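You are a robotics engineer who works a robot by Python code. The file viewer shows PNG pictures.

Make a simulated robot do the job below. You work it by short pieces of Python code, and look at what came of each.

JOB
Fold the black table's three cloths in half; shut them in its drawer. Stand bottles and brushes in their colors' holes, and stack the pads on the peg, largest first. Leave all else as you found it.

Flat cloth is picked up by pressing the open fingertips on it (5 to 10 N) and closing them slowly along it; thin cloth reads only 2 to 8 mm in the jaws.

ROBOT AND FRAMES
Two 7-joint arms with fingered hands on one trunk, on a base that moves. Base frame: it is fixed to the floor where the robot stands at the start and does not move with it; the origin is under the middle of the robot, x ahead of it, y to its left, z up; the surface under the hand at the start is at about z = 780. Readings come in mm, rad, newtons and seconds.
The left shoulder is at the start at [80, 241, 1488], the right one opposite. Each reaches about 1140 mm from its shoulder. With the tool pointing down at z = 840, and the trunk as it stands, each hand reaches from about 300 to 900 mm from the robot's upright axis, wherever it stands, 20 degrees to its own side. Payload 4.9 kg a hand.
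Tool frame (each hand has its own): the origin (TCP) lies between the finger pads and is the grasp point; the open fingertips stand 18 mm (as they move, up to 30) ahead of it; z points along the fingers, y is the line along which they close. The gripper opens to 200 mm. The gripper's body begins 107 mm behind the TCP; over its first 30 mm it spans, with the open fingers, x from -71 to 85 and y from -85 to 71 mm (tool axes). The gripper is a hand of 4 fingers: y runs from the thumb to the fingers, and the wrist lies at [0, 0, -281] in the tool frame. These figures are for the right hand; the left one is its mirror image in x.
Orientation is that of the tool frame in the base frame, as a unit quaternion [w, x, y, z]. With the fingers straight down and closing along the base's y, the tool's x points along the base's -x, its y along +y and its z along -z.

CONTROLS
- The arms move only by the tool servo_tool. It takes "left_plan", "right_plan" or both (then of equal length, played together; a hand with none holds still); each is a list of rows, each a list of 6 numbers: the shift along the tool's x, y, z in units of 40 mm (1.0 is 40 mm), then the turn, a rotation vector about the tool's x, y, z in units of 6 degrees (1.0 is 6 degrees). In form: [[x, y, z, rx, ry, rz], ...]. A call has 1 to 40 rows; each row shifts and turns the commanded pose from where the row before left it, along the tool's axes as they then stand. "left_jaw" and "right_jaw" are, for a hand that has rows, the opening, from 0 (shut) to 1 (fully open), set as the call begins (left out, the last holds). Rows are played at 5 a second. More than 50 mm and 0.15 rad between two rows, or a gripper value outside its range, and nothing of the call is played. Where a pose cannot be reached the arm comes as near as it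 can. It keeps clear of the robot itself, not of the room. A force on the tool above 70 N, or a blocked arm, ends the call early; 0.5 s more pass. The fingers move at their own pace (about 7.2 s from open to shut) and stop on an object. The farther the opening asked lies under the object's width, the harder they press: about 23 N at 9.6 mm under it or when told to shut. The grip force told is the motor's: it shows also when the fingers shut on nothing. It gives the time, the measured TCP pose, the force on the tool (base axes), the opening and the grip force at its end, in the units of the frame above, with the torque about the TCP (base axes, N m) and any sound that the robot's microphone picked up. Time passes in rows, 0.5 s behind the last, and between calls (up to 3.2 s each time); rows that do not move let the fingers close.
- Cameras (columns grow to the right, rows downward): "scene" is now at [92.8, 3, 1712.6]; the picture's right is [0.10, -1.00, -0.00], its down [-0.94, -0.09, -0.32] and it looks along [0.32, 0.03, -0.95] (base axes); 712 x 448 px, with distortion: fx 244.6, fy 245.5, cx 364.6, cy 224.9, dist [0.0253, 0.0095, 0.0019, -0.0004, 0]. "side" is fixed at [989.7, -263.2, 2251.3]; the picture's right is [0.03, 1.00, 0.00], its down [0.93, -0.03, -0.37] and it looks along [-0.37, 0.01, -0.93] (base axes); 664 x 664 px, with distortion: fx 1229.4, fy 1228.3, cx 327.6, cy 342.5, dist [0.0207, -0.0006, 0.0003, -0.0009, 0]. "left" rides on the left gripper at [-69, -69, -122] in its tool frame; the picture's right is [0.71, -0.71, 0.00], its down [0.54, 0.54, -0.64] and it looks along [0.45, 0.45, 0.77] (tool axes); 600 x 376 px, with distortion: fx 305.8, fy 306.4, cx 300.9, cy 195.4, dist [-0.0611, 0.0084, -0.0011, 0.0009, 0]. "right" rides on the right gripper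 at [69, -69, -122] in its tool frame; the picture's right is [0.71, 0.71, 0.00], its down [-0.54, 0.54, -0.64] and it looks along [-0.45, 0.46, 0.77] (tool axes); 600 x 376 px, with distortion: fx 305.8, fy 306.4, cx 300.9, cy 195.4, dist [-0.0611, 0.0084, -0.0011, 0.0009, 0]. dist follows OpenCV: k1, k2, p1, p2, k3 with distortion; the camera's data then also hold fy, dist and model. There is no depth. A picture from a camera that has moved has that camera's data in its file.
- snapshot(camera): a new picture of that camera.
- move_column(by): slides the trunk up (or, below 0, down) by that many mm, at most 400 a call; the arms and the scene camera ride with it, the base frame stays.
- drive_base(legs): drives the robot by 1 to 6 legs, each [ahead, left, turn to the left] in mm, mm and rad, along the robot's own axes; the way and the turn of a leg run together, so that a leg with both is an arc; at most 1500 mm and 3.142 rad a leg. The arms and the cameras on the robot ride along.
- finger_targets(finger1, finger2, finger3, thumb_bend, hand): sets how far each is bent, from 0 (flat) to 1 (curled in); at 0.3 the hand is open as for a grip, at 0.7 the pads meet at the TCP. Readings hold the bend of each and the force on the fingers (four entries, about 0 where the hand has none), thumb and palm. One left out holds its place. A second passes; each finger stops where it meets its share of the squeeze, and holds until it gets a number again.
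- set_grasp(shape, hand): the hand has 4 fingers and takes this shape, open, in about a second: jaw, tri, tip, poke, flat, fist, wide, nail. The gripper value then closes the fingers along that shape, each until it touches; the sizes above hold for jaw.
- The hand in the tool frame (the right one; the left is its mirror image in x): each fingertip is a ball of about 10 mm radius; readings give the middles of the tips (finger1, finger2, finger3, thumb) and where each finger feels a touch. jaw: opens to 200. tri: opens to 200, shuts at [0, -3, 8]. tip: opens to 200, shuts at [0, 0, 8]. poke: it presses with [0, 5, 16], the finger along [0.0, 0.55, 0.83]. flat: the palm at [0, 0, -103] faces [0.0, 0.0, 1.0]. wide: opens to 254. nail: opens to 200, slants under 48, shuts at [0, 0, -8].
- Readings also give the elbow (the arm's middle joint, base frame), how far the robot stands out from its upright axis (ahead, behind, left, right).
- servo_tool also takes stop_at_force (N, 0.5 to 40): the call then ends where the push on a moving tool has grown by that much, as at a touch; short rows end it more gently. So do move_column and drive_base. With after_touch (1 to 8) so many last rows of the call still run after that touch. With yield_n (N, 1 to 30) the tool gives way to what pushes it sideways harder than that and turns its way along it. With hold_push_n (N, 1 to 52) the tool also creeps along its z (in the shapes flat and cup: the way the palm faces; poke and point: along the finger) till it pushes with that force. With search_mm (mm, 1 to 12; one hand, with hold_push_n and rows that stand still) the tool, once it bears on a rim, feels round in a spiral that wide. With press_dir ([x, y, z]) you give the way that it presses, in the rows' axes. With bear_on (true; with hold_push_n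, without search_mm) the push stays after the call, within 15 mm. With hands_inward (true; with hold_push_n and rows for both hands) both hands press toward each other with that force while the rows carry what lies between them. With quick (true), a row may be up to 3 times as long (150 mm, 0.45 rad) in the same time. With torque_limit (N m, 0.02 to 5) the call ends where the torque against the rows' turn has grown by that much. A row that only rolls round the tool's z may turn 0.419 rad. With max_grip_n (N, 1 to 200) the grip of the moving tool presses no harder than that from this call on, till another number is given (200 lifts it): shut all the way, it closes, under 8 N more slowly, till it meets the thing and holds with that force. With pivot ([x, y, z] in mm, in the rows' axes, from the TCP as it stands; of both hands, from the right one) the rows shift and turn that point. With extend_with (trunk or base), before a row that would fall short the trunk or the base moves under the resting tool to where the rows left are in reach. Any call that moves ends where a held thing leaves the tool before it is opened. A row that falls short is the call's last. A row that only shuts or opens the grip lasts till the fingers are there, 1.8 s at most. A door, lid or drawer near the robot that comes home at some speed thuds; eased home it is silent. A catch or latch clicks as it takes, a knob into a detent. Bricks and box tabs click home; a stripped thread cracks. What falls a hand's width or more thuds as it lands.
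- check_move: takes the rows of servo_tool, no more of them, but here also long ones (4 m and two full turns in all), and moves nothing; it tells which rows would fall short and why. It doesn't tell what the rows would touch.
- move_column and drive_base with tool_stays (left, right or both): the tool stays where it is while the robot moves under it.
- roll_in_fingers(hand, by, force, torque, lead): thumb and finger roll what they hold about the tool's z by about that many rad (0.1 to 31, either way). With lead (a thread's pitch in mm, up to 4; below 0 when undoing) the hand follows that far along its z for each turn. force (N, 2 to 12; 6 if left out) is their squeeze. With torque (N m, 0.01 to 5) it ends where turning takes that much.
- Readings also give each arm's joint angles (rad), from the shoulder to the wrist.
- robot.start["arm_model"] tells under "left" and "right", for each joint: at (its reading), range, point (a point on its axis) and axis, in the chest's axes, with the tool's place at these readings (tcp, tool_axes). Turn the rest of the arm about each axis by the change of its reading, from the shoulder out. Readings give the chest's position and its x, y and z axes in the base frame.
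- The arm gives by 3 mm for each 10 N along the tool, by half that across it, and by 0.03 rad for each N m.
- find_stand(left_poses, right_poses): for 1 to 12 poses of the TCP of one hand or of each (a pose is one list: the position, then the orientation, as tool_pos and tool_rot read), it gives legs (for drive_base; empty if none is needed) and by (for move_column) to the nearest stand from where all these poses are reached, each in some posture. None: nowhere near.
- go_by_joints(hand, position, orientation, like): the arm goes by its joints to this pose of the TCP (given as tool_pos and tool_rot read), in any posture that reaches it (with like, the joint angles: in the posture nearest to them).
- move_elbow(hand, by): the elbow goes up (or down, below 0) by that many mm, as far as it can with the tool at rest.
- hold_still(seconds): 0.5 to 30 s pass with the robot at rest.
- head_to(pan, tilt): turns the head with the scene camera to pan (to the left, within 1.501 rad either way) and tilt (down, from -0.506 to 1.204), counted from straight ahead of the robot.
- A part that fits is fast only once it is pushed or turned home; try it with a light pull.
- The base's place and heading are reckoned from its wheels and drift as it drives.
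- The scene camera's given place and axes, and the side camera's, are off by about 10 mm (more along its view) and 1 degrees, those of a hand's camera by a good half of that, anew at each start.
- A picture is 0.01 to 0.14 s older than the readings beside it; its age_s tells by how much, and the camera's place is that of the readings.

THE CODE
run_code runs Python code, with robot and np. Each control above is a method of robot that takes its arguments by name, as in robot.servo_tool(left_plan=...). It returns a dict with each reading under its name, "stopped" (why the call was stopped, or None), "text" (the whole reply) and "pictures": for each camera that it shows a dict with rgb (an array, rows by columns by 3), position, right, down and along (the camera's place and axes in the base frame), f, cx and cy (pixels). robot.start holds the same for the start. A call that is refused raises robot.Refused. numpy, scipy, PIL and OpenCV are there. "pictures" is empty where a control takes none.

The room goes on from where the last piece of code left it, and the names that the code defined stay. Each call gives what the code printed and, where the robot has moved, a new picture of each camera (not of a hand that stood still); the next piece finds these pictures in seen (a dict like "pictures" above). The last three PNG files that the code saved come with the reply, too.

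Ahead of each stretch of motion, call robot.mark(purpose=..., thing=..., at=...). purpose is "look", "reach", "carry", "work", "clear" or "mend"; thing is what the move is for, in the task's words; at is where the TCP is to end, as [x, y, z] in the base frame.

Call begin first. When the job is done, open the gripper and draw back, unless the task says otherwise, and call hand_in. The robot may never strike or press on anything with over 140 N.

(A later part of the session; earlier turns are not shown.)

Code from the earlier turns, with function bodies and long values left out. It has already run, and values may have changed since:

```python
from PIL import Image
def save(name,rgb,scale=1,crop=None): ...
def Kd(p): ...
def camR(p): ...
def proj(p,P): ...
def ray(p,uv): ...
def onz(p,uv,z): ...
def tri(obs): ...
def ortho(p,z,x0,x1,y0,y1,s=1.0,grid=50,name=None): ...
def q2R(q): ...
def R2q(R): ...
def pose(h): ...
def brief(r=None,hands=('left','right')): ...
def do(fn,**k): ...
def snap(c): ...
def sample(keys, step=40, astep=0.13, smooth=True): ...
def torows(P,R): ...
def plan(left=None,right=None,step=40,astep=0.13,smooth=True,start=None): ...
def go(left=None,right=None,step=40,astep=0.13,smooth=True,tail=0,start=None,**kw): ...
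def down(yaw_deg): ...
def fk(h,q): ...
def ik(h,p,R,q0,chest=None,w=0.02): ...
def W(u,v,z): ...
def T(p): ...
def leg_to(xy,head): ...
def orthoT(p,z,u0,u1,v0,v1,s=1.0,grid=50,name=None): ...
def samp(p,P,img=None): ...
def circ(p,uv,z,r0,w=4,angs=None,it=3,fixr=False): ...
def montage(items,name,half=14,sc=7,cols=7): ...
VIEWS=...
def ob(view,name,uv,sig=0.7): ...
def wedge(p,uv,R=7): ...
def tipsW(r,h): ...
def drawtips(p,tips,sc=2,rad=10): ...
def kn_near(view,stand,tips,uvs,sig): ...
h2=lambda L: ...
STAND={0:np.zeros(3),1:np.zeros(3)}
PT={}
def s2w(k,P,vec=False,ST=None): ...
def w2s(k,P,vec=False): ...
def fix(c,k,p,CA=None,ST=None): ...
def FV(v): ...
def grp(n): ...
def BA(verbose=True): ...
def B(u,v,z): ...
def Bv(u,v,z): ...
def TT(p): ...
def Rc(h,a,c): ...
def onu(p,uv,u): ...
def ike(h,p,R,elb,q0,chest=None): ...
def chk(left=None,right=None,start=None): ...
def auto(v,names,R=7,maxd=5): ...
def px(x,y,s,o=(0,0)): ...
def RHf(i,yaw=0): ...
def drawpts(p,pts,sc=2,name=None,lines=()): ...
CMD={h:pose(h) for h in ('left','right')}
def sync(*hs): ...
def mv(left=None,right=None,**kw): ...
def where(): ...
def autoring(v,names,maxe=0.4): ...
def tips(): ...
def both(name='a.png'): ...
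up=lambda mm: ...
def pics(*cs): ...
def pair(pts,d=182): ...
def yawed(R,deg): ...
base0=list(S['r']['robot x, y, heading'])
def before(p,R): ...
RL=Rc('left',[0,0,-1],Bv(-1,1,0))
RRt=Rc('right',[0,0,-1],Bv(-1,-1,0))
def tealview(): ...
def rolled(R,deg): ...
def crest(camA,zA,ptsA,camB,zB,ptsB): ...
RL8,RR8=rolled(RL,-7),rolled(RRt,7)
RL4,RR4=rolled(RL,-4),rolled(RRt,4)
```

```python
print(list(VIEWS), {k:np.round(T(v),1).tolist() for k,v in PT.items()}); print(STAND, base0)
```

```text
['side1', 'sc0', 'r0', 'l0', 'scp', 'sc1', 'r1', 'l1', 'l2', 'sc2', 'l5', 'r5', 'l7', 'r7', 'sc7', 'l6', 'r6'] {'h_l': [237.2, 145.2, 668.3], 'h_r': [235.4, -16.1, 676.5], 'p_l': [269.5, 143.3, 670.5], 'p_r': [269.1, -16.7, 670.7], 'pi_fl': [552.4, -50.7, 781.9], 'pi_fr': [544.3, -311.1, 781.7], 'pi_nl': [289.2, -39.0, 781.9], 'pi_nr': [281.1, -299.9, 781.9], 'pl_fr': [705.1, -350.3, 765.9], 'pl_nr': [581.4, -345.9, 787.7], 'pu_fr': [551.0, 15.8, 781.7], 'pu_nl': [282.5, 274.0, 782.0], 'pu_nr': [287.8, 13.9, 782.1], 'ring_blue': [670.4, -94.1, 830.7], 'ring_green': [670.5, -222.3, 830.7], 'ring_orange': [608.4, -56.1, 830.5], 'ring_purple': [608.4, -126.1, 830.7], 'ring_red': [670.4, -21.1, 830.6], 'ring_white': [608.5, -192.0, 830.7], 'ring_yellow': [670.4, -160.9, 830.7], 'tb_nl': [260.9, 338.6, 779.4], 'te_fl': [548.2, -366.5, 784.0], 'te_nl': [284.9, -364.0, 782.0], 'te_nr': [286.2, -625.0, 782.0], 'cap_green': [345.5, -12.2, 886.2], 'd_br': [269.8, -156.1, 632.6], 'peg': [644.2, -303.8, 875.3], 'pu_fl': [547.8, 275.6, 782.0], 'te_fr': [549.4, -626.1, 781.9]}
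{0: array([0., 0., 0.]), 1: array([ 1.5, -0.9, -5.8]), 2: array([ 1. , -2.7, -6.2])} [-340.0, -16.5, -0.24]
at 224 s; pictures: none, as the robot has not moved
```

```python
sd_,l_,r_,sc_=pics('side','left','right','scene')
for n,o in dict(near_l=[(l_,px(659,42,2)),(sd_,px(660,516,4,(0,130))),(sc_,px(217,780,8,(345,110)))],far_l=[(l_,px(702,126,2)),(sd_,px(610,578,4,(0,130)))],
                near_r=[(r_,px(520,52,2)),(sc_,px(646,661,8,(345,110)))],near_r2=[(r_,px(533,49,2)),(sc_,px(646,661,8,(345,110)))],top_r=[(r_,px(394,245,2)),(sc_,px(706,508,8,(345,110)))]).items():
    X,e=tri(o); print(n,T(X).round(1),e)
def pair4(pts,d=163):
    return dict(left=[(B(u,v+d/2,z),RL4) for u,v,z in pts],right=[(B(u,v-d/2,z),RR4) for u,v,z in pts])
path=[(330,-330,1000),(230,-50,1000),(222,66,900),(214,66,810),(204,66,780),(103,66,686),(98,66,680)]
print(chk(**pair4(path),start=dict(CMD)))
save('a.png',r_['rgb'],8,(220,0,330,90))
```

```text
near_l [ 386.4 -359.3  833.8] [0.3, 1.1, 1.3]
far_l [ 416.5 -364.7  845.8] [0.5, 0.5]
near_r [ 400.2 -613.   821.8] [0.6, 0.6]
near_r2 [ 395.7 -610.4  827.2] [0.3, 0.3]
top_r [ 418.  -623.6  933.6] [12.1, 12.1]
left hand would fall short: row 3 (row 3: joint 1, 3 at its end (1 is at the shoulder); short by 9.0 mm and 0.0 rad; another posture of the arm reaches the last pose; with extend_with the robot looks for a place from which the rows are in reach)
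left fingertips at the last pose, as now bent (base frame): [[123.0, 121.0, 670.0], [137.0, 128.0, 709.0], [143.0, 116.0, 671.0], [126.0, 89.0, 737.0]]
right fingertips at the last pose, as now bent (base frame): [[81.0, -35.0, 672.0], [87.0, -47.0, 710.0], [99.0, -40.0, 672.0], [98.0, -8.0, 737.0]]
at 224 s; pictures: scene, side, a.png
```

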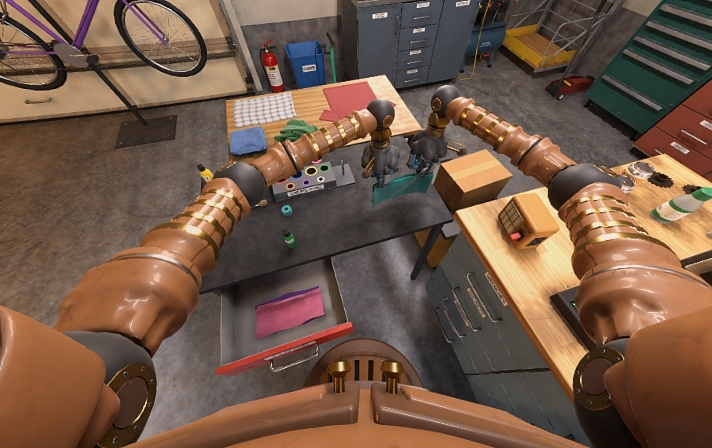

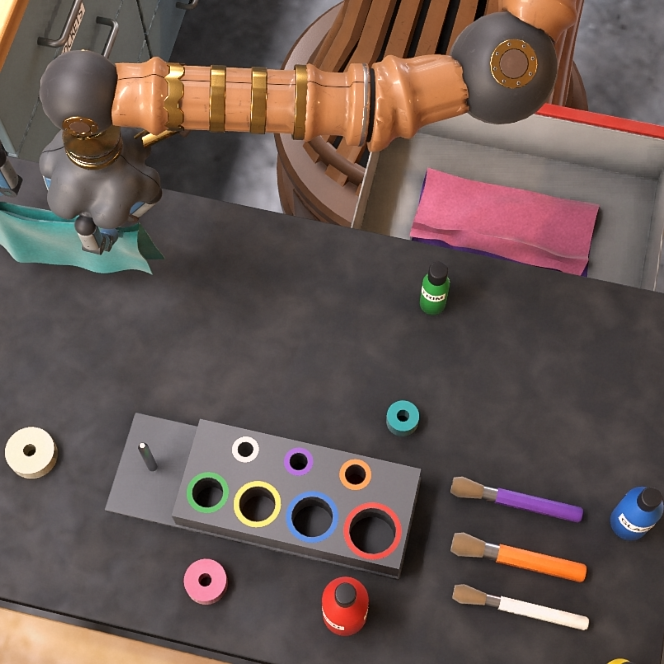

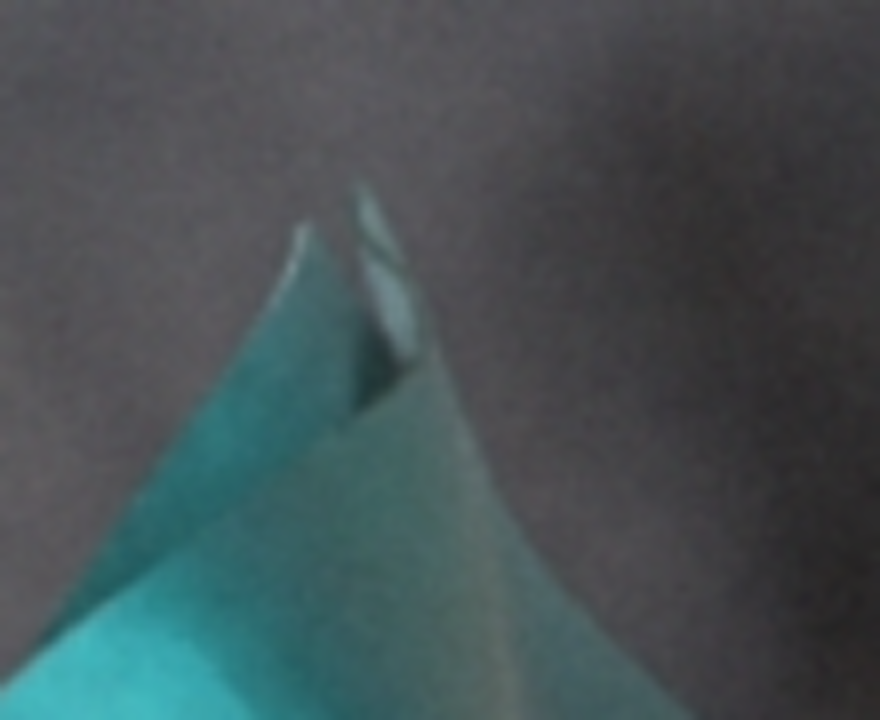

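```python
robot.mark(purpose='carry',thing='teal cloth',at=[float(x) for x in B(98,-15,680)])
leg=leg_to(base0[:2],base0[2]); print(leg)
r=do('drive_base',legs=[leg]); brief()
STAND[3]=STAND[2].copy(); K=3; sync()
for n,c in (('sc8','scene'),('l8','left'),('r8','right')): VIEWS[n]=(c,K,snap(c))
where()
both()
```

```text
[-39.61046643919861, -4.861849630722579, 0.352]
t 225.7 stopped: None base [-337.4, -16.2, -0.253] chest z 1409.5
  left pos [373.1, -258.4, 955.8] q [0.037, 0.999, 0.035, 0.004] F [2.3, 1.0, -1.1] open 59.2 grip 0.2 ff [0.0, 0.1, 0.0, 0.0, 0.0, 0.1]
     joints [0.222, 1.112, -1.326, 1.312, 1.07, -1.592, -0.244] elbow [201.0, 146.0, 1220.0]
  right pos [385.3, -421.2, 955.2] q [-0.001, -0.034, 0.999, 0.034] F [-0.1, -0.5, 0.8] open 57.7 grip 0.1 ff [0.0, 0.0, 0.1, 0.0, 0.0, 0.0]
     joints [0.609, 1.21, -1.457, 1.274, 1.255, -1.543, -1.244] elbow [-16.0, -561.0, 1256.0]
t 225.7 stopped: None chest z 1409.5
  left at [ 430.  -152.4  955.8] cmd [ 430.  -152.4  955.8] rot err 0.0 F [ 1.9  1.6 -1.1] open 59.2 grip 0.2 ff [0.0, 0.1, 0.0, 0.0, 0.0, 0.1]
      q [0.222, 1.112, -1.326, 1.312, 1.07, -1.592, -0.244] elbow [ 156.8  191.8 1220. ]
  right at [ 485.  -306.1  955.2] cmd [ 485.  -306.1  955.2] rot err 0.0 F [ 0.  -0.5  0.8] open 57.7 grip 0.1 ff [0.0, 0.0, 0.1, 0.0, 0.0, 0.0]
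      q [0.609, 1.21, -1.457, 1.274, 1.255, -1.543, -1.244] elbow [ 135.2 -547.4 1256. ]
at 227 s; pictures: scene, right, left, side, a.png
```

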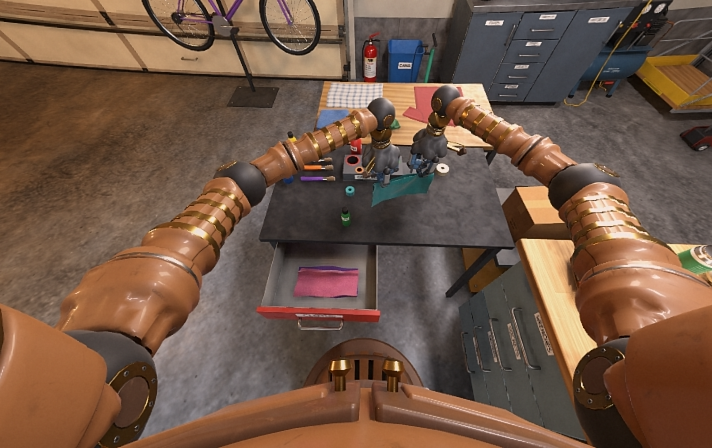

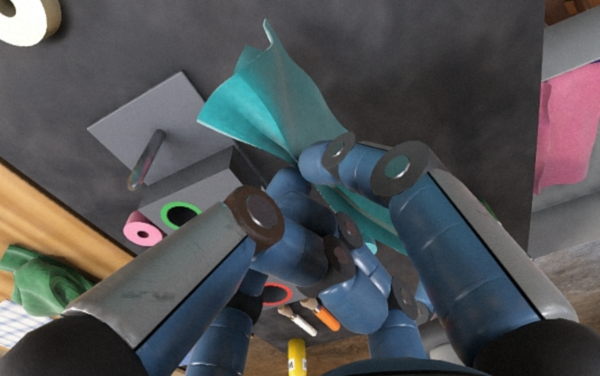

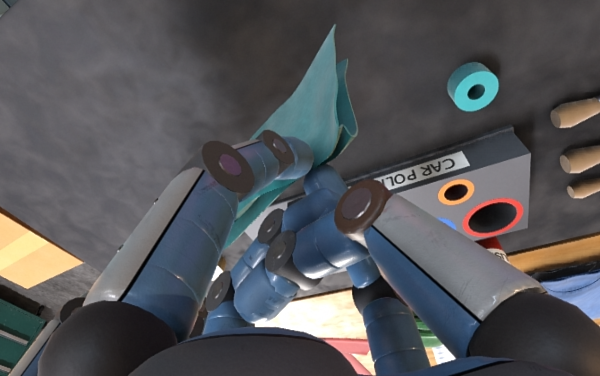

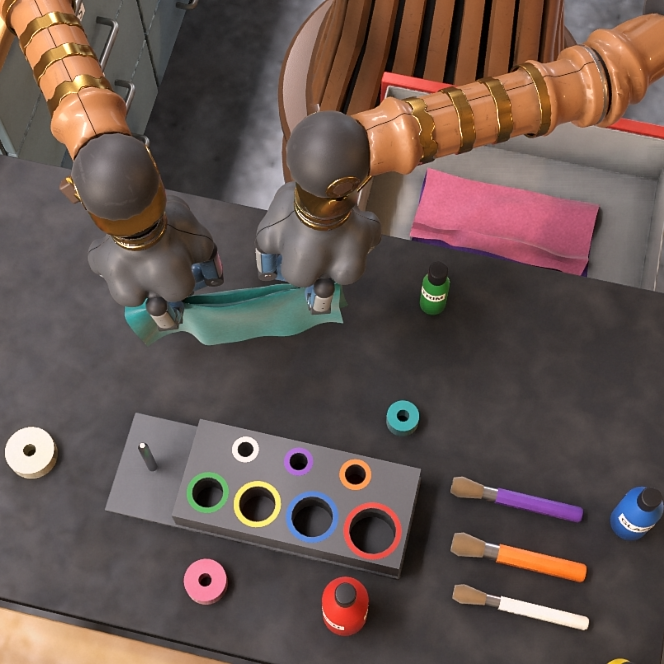

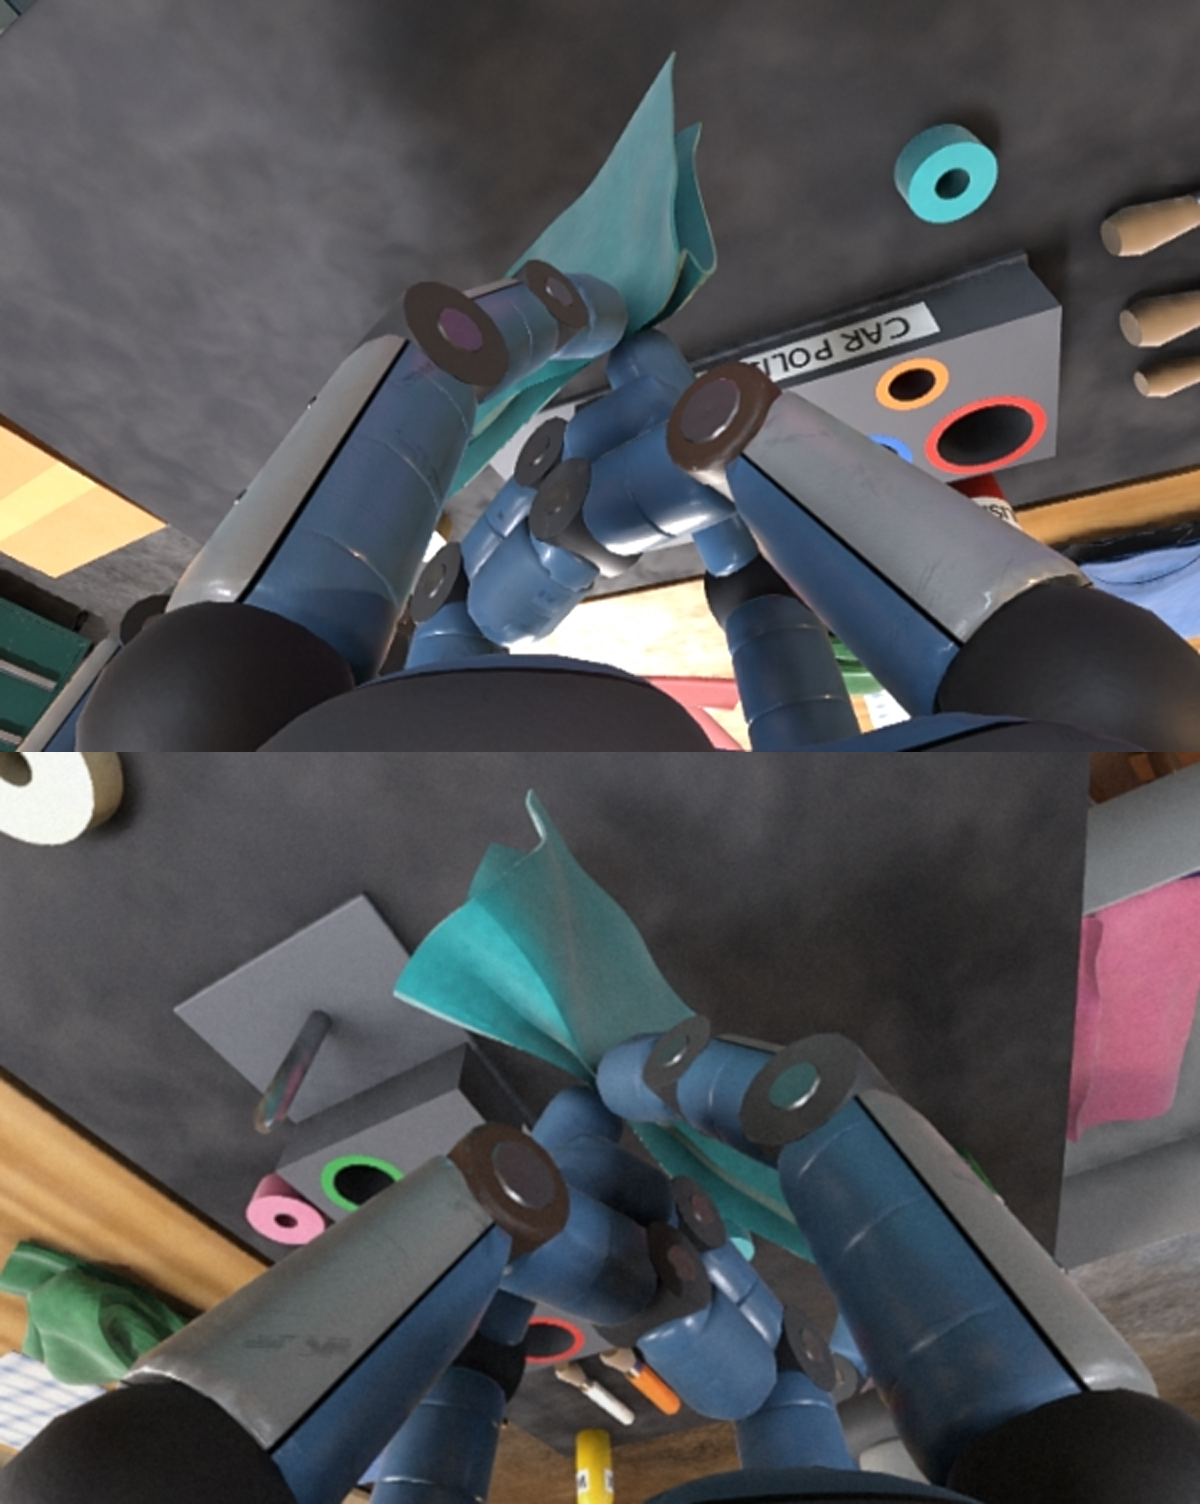

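```python
autoring('l8',['orange','red'],0.6)
auto('r8',['pl_nr'],R=7,maxd=8)
BA(False); print(STAND)
autoring('l8',['orange','red'],0.6)
autoring('r8',['green'],0.5)
print(proj(FV('r8'),[PT['peg'],PT['pl_nr']]))
BA()
RL=Rc('left',Bv(0,0,-1),Bv(-1,1,0)); RRt=Rc('right',Bv(0,0,-1),Bv(-1,-1,0))
RL4,RR4=rolled(RL,-4),rolled(RRt,4)
where()
print((RL4*CMD['left'][1].inv()).as_rotvec(degrees=True),(RR4*CMD['right'][1].inv()).as_rotvec(degrees=True))
sd_,sc_=pics('side','scene')
Image.fromarray(np.hstack([orthoT(sd_,655,-40,300,-180,310,2),orthoT(sc_,655,-40,300,-180,310,2)])).save('b.png')
```

```text
l8 orange [459.5 190.7] [458.4 190.3] 15.9 0.93
l8 red [495.8 216.9] [495.2 216.9] 30.6 0.88
r8 pl_nr [183.4  74.9] [180.6  70.7]
{0: array([0., 0., 0.]), 1: array([ 1.5, -0.9, -5.8]), 2: array([ 1. , -2.7, -6.2]), 3: array([ 0. , -1.1, -1.1])}
l8 orange [455.5 192.5] [455.3 192.1] 12.4 0.14
l8 red [491.6 218.6] [491.7 218. ] 27.1 0.24
r8 green [182.3 216.8] [182.6 216.9] 18.1 0.13
[[131.  187.7]
 [180.6  70.7]]
sc1 rms 0.31 []
sc2 rms 0.22 []
r6 rms 0.11 []
sc0 rms 0.24 []
l2 rms 0.36 []
l8 rms 0.07 []
r7 rms 0.06 []
r0 rms 0.10 []
l7 rms 0.09 []
l0 rms 0.21 []
l6 rms 0.13 []
l5 rms 0.13 []
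side1 rms 0.15 []
side1 known rms 1.17
r8 rms 0.03 []
l1 rms 0.93 []
l1 known rms 2.67
sc7 rms 0.15 []
r1 rms 0.36 []
r1 known rms 1.20
r5 rms 0.14 []
{'scene': array([ 0.2,  2.6, -6.2,  4.5,  2.9, 10.8]), 'side': array([  7.7, -13.6,   1. ,  -3.5,   5.4, -10. ]), 'left': array([-3.6,  2.9, -7.9,  7.6,  2.1, -7.3]), 'right': array([-0.4,  0.8, -1.9,  3.9,  2.4, -3.8])}
{0: array([0., 0., 0.]), 1: array([ 1.5, -0.9, -5.8]), 2: array([ 1. , -2.7, -6.2]), 3: array([ 1.4,  0.3, -3.8])}
{'cloth': np.float64(781.9307527359749), 'ring': np.float64(830.6699940793619)}
t 225.7 stopped: None chest z 1409.5
  left at [ 429.9 -148.4  955.8] cmd [ 429.9 -148.4  955.8] rot err 0.0 F [ 1.9  1.6 -1.1] open 59.2 grip 0.2 ff [0.0, 0.1, 0.0, 0.0, 0.0, 0.1]
      q [0.222, 1.112, -1.326, 1.312, 1.07, -1.592, -0.244] elbow [ 155.8  195.1 1220. ]
  right at [ 485.3 -302.   955.2] cmd [ 485.3 -302.   955.2] rot err 0.0 F [ 0.  -0.5  0.8] open 57.7 grip 0.1 ff [0.0, 0.0, 0.1, 0.0, 0.0, 0.0]
      q [0.609, 1.21, -1.457, 1.274, 1.255, -1.543, -1.244] elbow [ 136.1 -544.2 1256. ]
[  0.3   0.3 -19.6] [  0.1   0.  -19.4]
at 227 s; pictures: b.png
```

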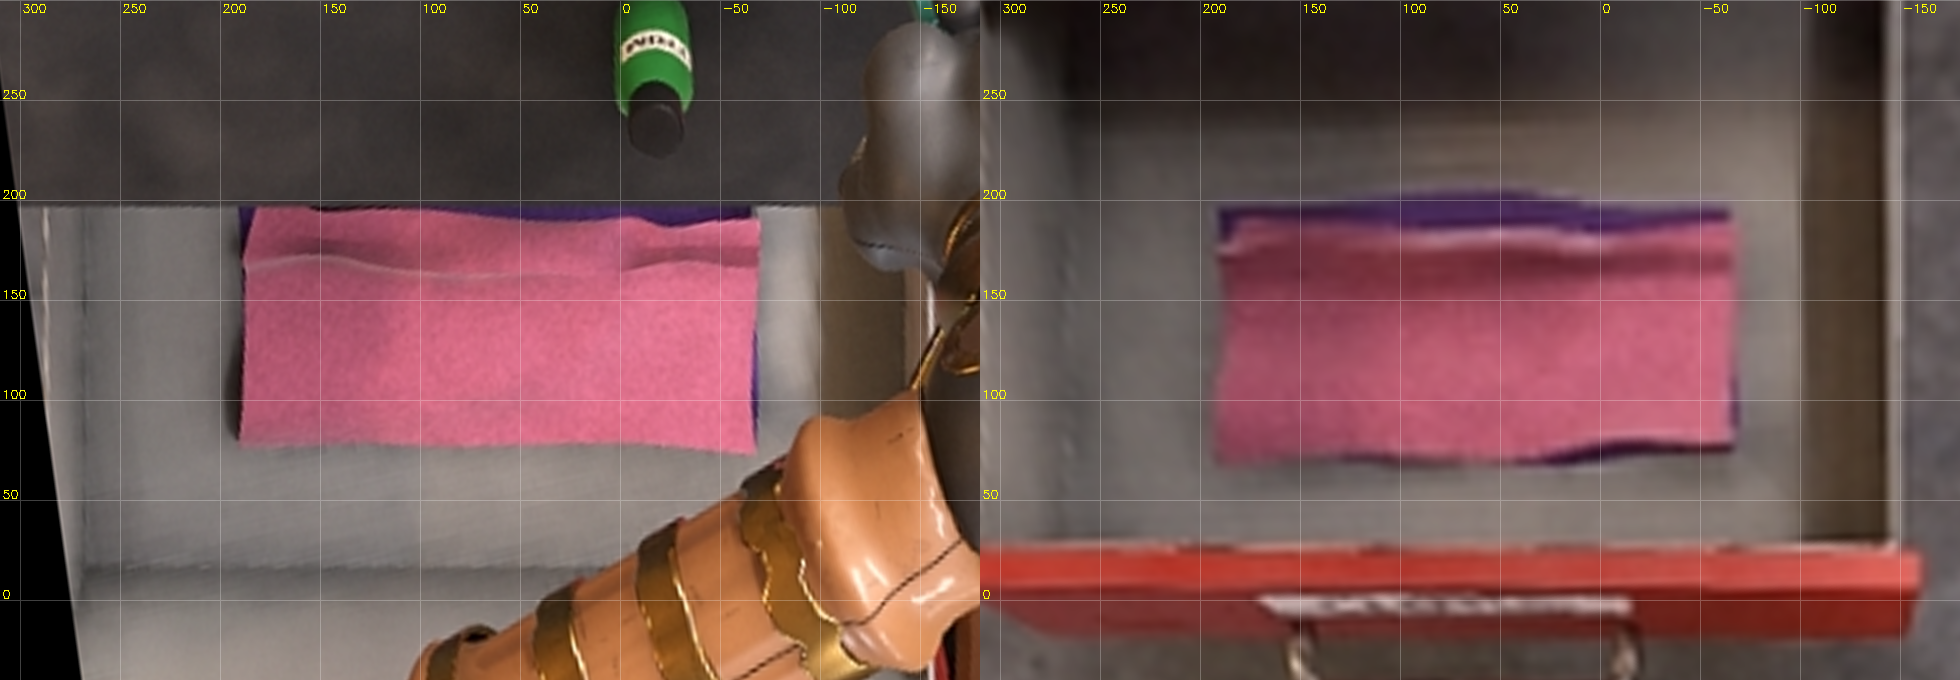

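```python
path=[(320,-200,955),(245,-115,950),(224,30,925),(219,69,880),(214,69,822)]
lay=[(206,69,792),(105,69,690),(99,69,681)]
t=chk(**pair4(path+lay),start=dict(CMD)); print(t)
if 'every row' in t:
    r=mv(**pair4(path),step=28,astep=0.06,tail=2)
    where(); tips(); both()
    save('b.png',snap('scene')['rgb'],6,(250,170,400,330))
```

```text
every row is in reach
left fingertips at the last pose, as now bent (base frame): [[124.0, 121.0, 673.0], [137.0, 129.0, 713.0], [143.0, 116.0, 674.0], [126.0, 89.0, 740.0]]
right fingertips at the last pose, as now bent (base frame): [[81.0, -36.0, 673.0], [87.0, -47.0, 711.0], [100.0, -41.0, 673.0], [99.0, -9.0, 739.0]]
t 232.8 stopped: None chest z 1409.4
  left at [213.9 150.8 822.9] cmd [214.  150.5 822. ] rot err 0.3 F [ 0.3 -0.  -0.7] open 59.2 grip 0.0 ff [0.0, 0.0, 0.0, 0.0, 0.0, 0.0]
      q [1.203, 0.935, -1.881, 1.957, 0.92, -1.513, -0.738] elbow [ -89.7  454.9 1134. ]
  right at [214.2 -12.  821.7] cmd [214.  -12.5 822. ] rot err 0.2 F [-0.7 -2.2  1.8] open 57.7 grip 0.1 ff [0.1, 0.0, 0.1, 0.1, 0.0, 0.0]
      q [0.398, 0.86, -1.649, 1.721, 0.866, -1.538, -0.213] elbow [  92.1 -430.8 1115. ]
  left [0.69, 0.86, 0.7, 1.0] [-11.5, 0.3, 7.6] [8.2, -0.2, 7.1] z 822.9 Fz -0.7 grip 0.0 [0.0, 0.0, 0.0, 0.0, 0.0, 0.0]
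  right [0.7, 0.86, 0.7, 1.0] [9.7, 0.1, 7.6] [-8.7, -0.5, 6.7] z 821.7 Fz 1.8 grip 0.1 [0.1, 0.0, 0.1, 0.1, 0.0, 0.0]
at 233 s; pictures: scene, right, left, side, a.png, b.png
```

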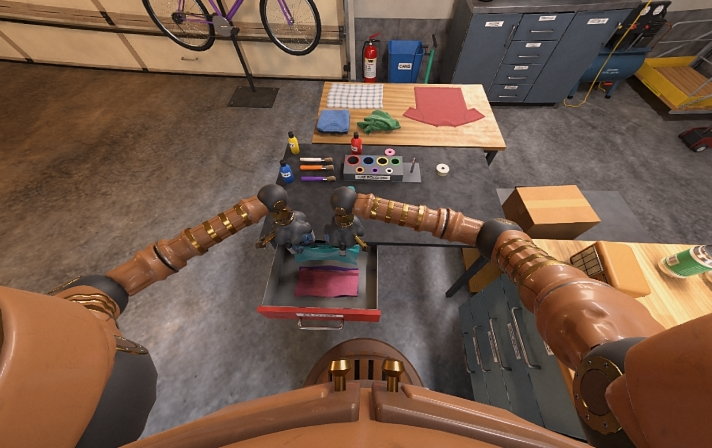

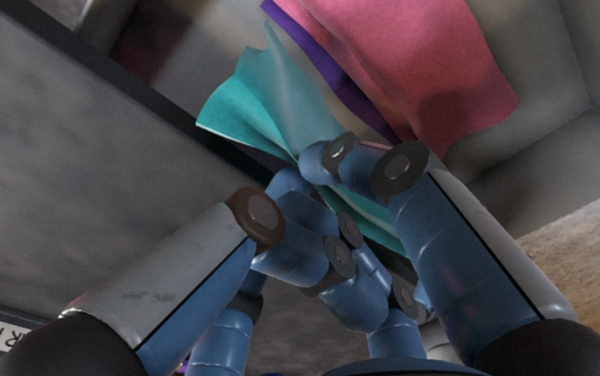

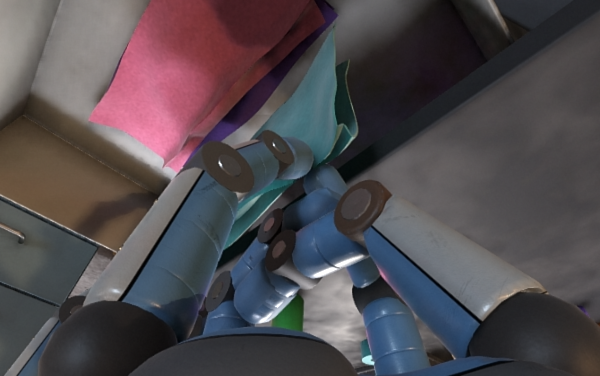

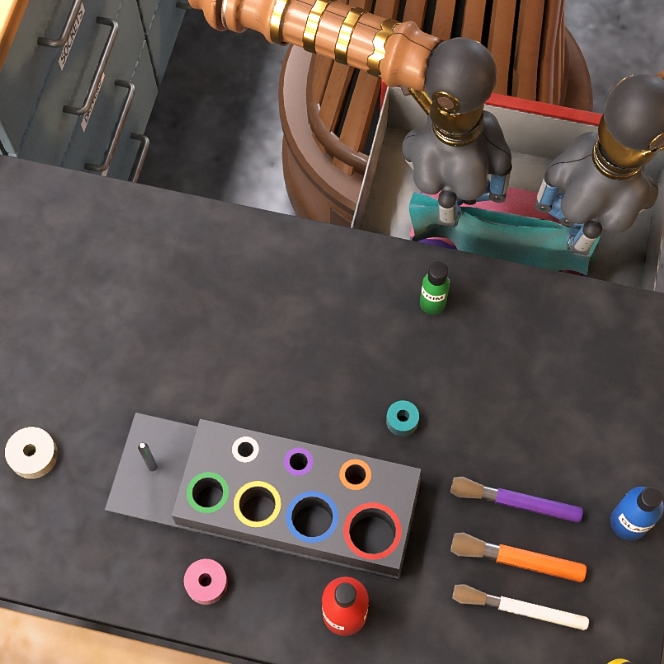

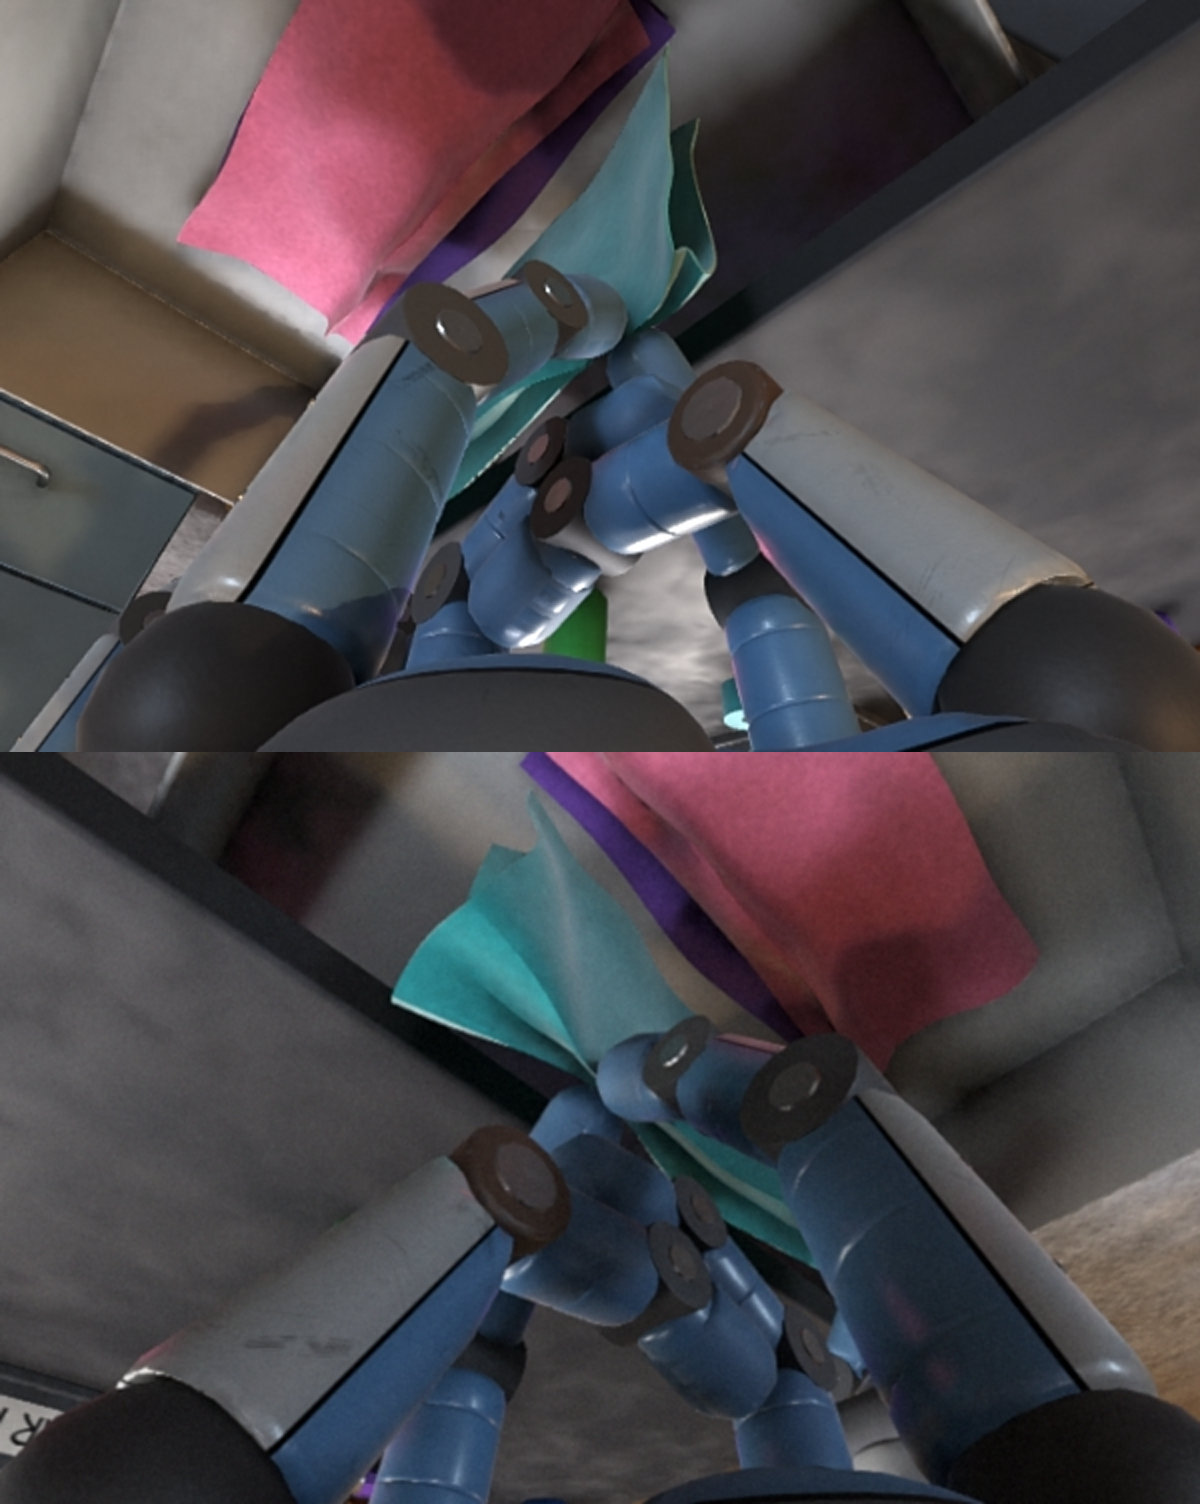

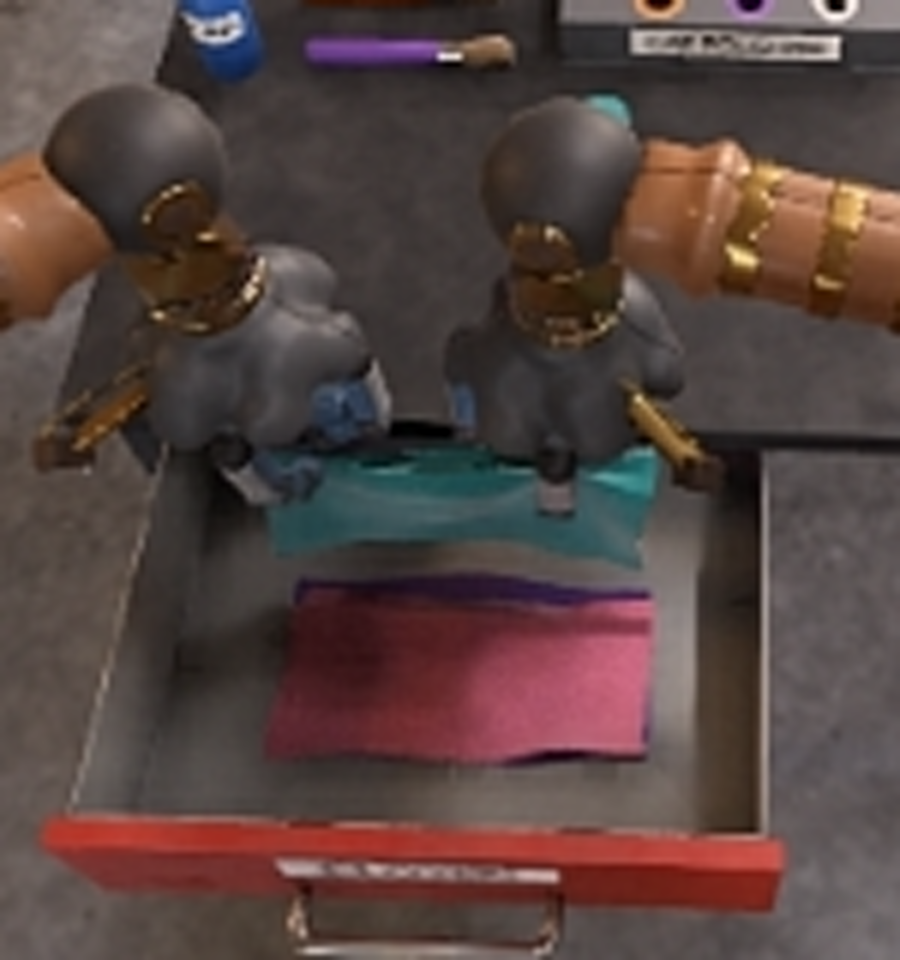

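```python
VIEWS['sc9']=('scene',K,snap('scene'))
lay=[(208,68,785),(108,68,688),(101,68,681)]
r=mv(**pair4(lay),step=16,astep=0.06,tail=1)
where(); tips(); both()
save('b.png',snap('scene')['rgb'],6,(250,170,400,330))
```

```text
t 236.5 stopped: None chest z 1409.3
  left at [100.7 149.8 681.7] cmd [101.  149.5 681. ] rot err 0.3 F [1.8 0.6 1.1] open 59.2 grip 0.0 ff [0.1, 0.1, 0.0, 0.1, 0.0, 0.0]
      q [1.424, 0.857, -2.276, 1.909, 0.684, -1.271, -0.726] elbow [-175.7  450.7 1096. ]
  right at [100.7 -14.2 680.9] cmd [101.  -13.5 681. ] rot err 0.2 F [-0.  -0.9  0.9] open 57.7 grip 0.1 ff [0.1, 0.0, 0.0, 0.1, 0.0, 0.0]
      q [0.492, 0.677, -1.925, 1.674, 0.639, -1.361, -0.129] elbow [  21.1 -432.9 1052. ]
  left [0.69, 0.86, 0.7, 1.0] [-11.5, 0.3, 7.6] [8.2, -0.2, 7.1] z 681.7 Fz 1.1 grip 0.0 [0.1, 0.1, 0.0, 0.1, 0.0, 0.0]
  right [0.7, 0.86, 0.7, 1.0] [9.7, 0.1, 7.6] [-8.7, -0.5, 6.7] z 680.9 Fz 0.9 grip 0.1 [0.1, 0.0, 0.0, 0.1, 0.0, 0.0]
at 237 s; pictures: scene, right, left, side, a.png, b.png
```

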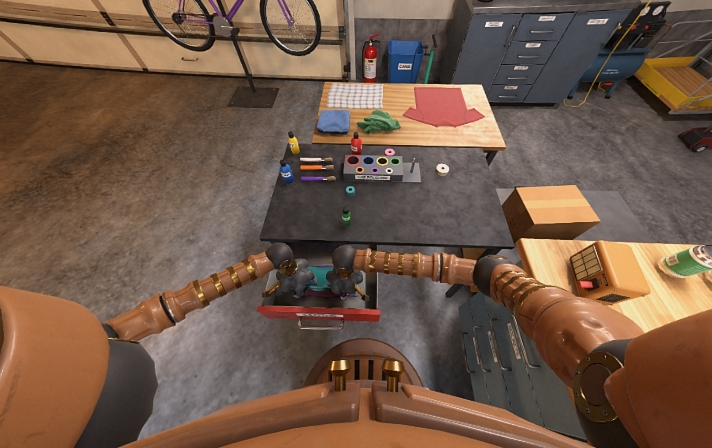

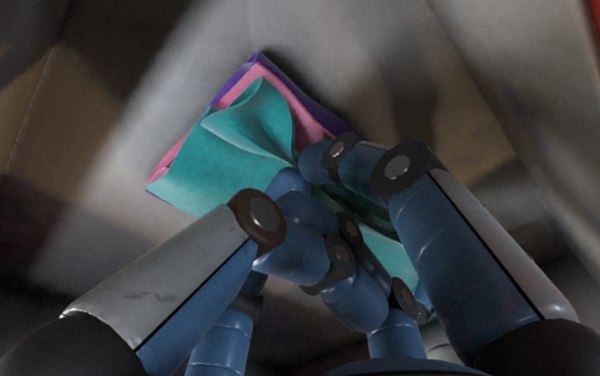

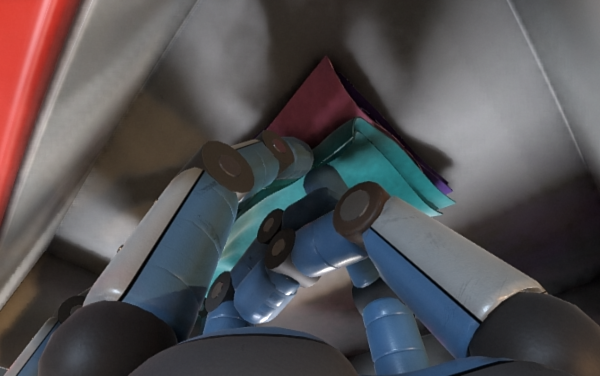

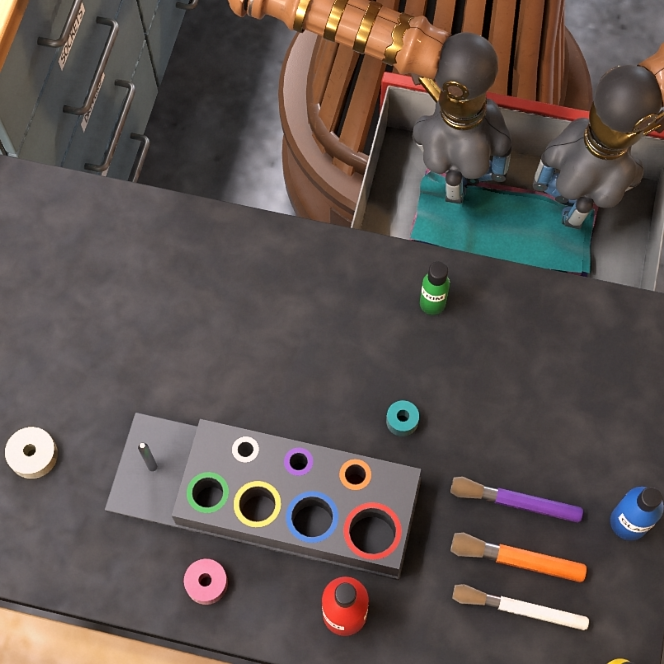

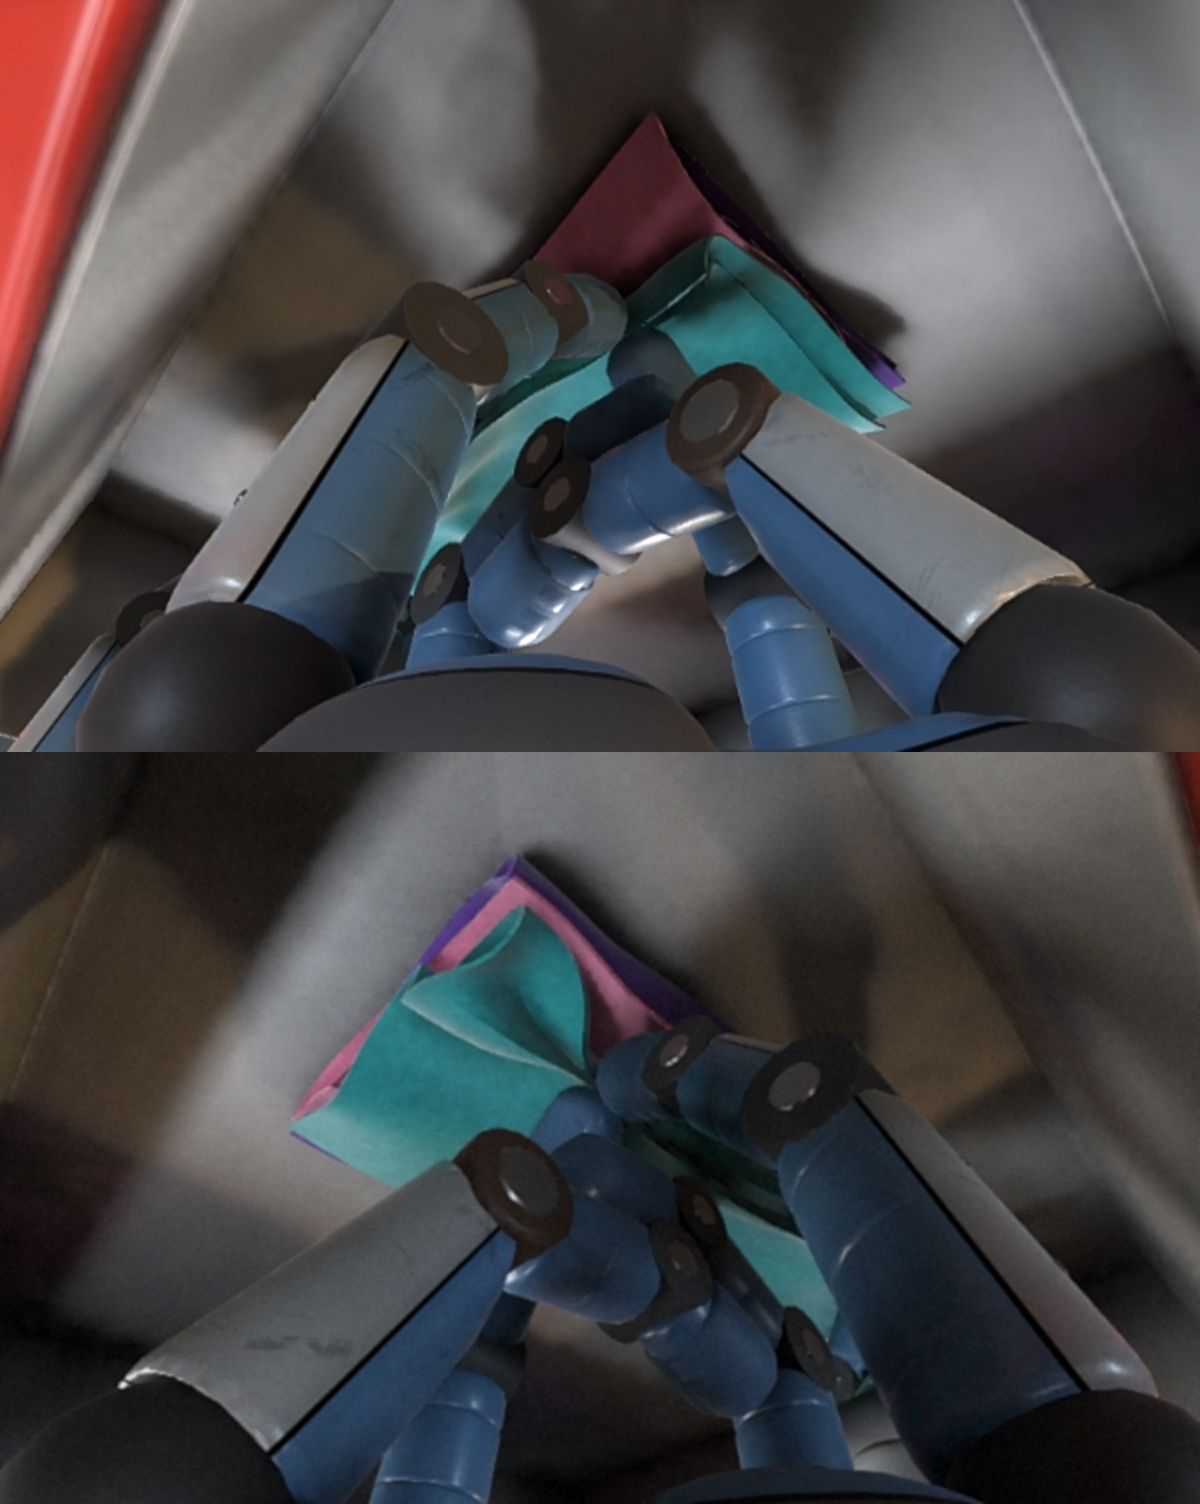

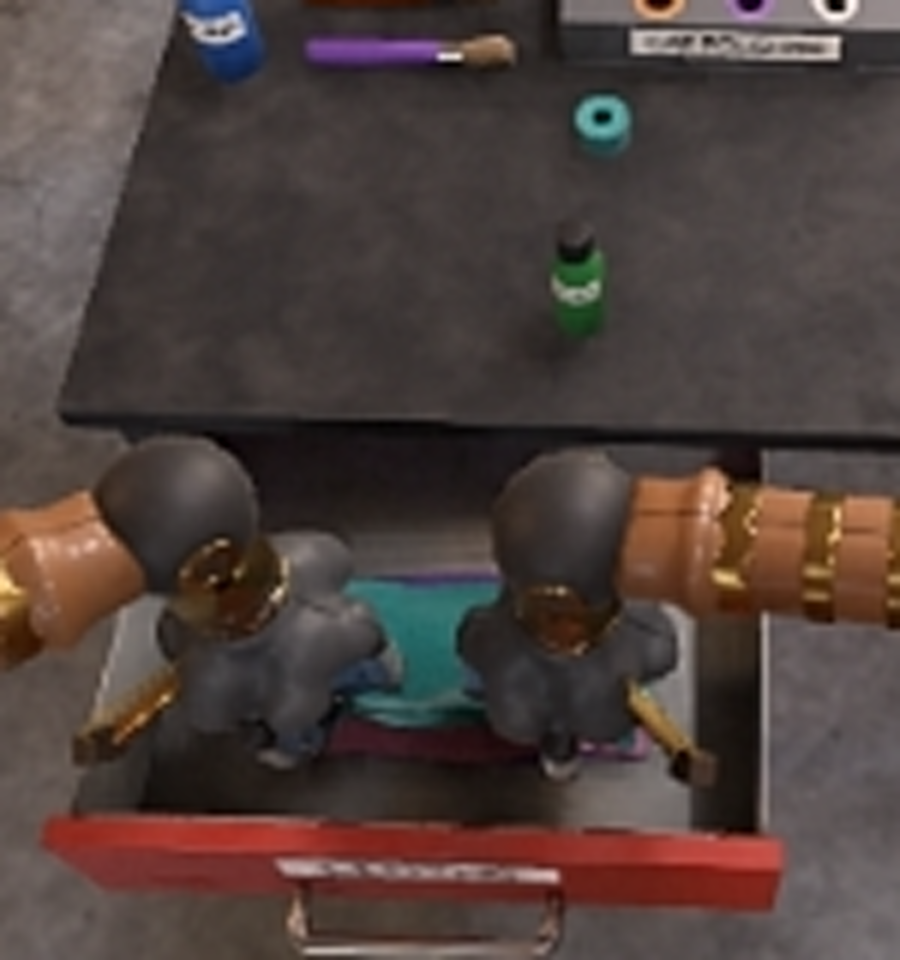

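```python
robot.mark(purpose='clear',thing='teal cloth',at=[float(x) for x in B(100,-14,790)])
do('finger_targets',hand='left',finger1=0.62,finger3=0.69)
do('finger_targets',hand='right',finger1=0.62,finger3=0.69)
r=mv(**pair4([(91,68,680),(90,68,692),(97,68,730)]),step=14,astep=0.06)
where(); tips(); both()
sd_,l_,r_,sc_=pics('side','left','right','scene')
Image.fromarray(np.hstack([orthoT(l_,662,20,260,-120,240,2.5),orthoT(r_,662,20,260,-120,240,2.5)])).save('b.png')
```

```text
t 240.9 stopped: None chest z 1409.3
  left at [ 97.1 150.7 730.6] cmd [ 97.  149.5 730. ] rot err 0.3 F [ 0.8 -0.9 -1.2] open 64.4 grip 0.1 ff [0.1, 0.0, 0.0, 0.0, 0.0, 0.0]
      q [1.435, 0.908, -2.246, 2.03, 0.719, -1.347, -0.686] elbow [-176.2  467.2 1114. ]
  right at [ 97.3 -14.3 729.7] cmd [ 97.  -13.5 730. ] rot err 0.2 F [-0.5 -0.5 -0.4] open 63.8 grip 0.1 ff [0.1, 0.0, 0.1, 0.0, 0.0, 0.1]
      q [0.51, 0.707, -1.902, 1.791, 0.661, -1.459, -0.096] elbow [  29.8 -441.9 1061. ]
  left [0.62, 0.86, 0.69, 1.0] [-30.1, -0.2, 9.3] [11.5, -0.1, 7.3] z 730.6 Fz -1.2 grip 0.1 [0.1, 0.0, 0.0, 0.0, 0.0, 0.0]
  right [0.62, 0.86, 0.69, 1.0] [29.0, -0.3, 8.8] [-12.0, 0.2, 7.3] z 729.7 Fz -0.4 grip 0.1 [0.1, 0.0, 0.1, 0.0, 0.0, 0.1]
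at 241 s; pictures: scene, right, left, side, a.png, b.png
```

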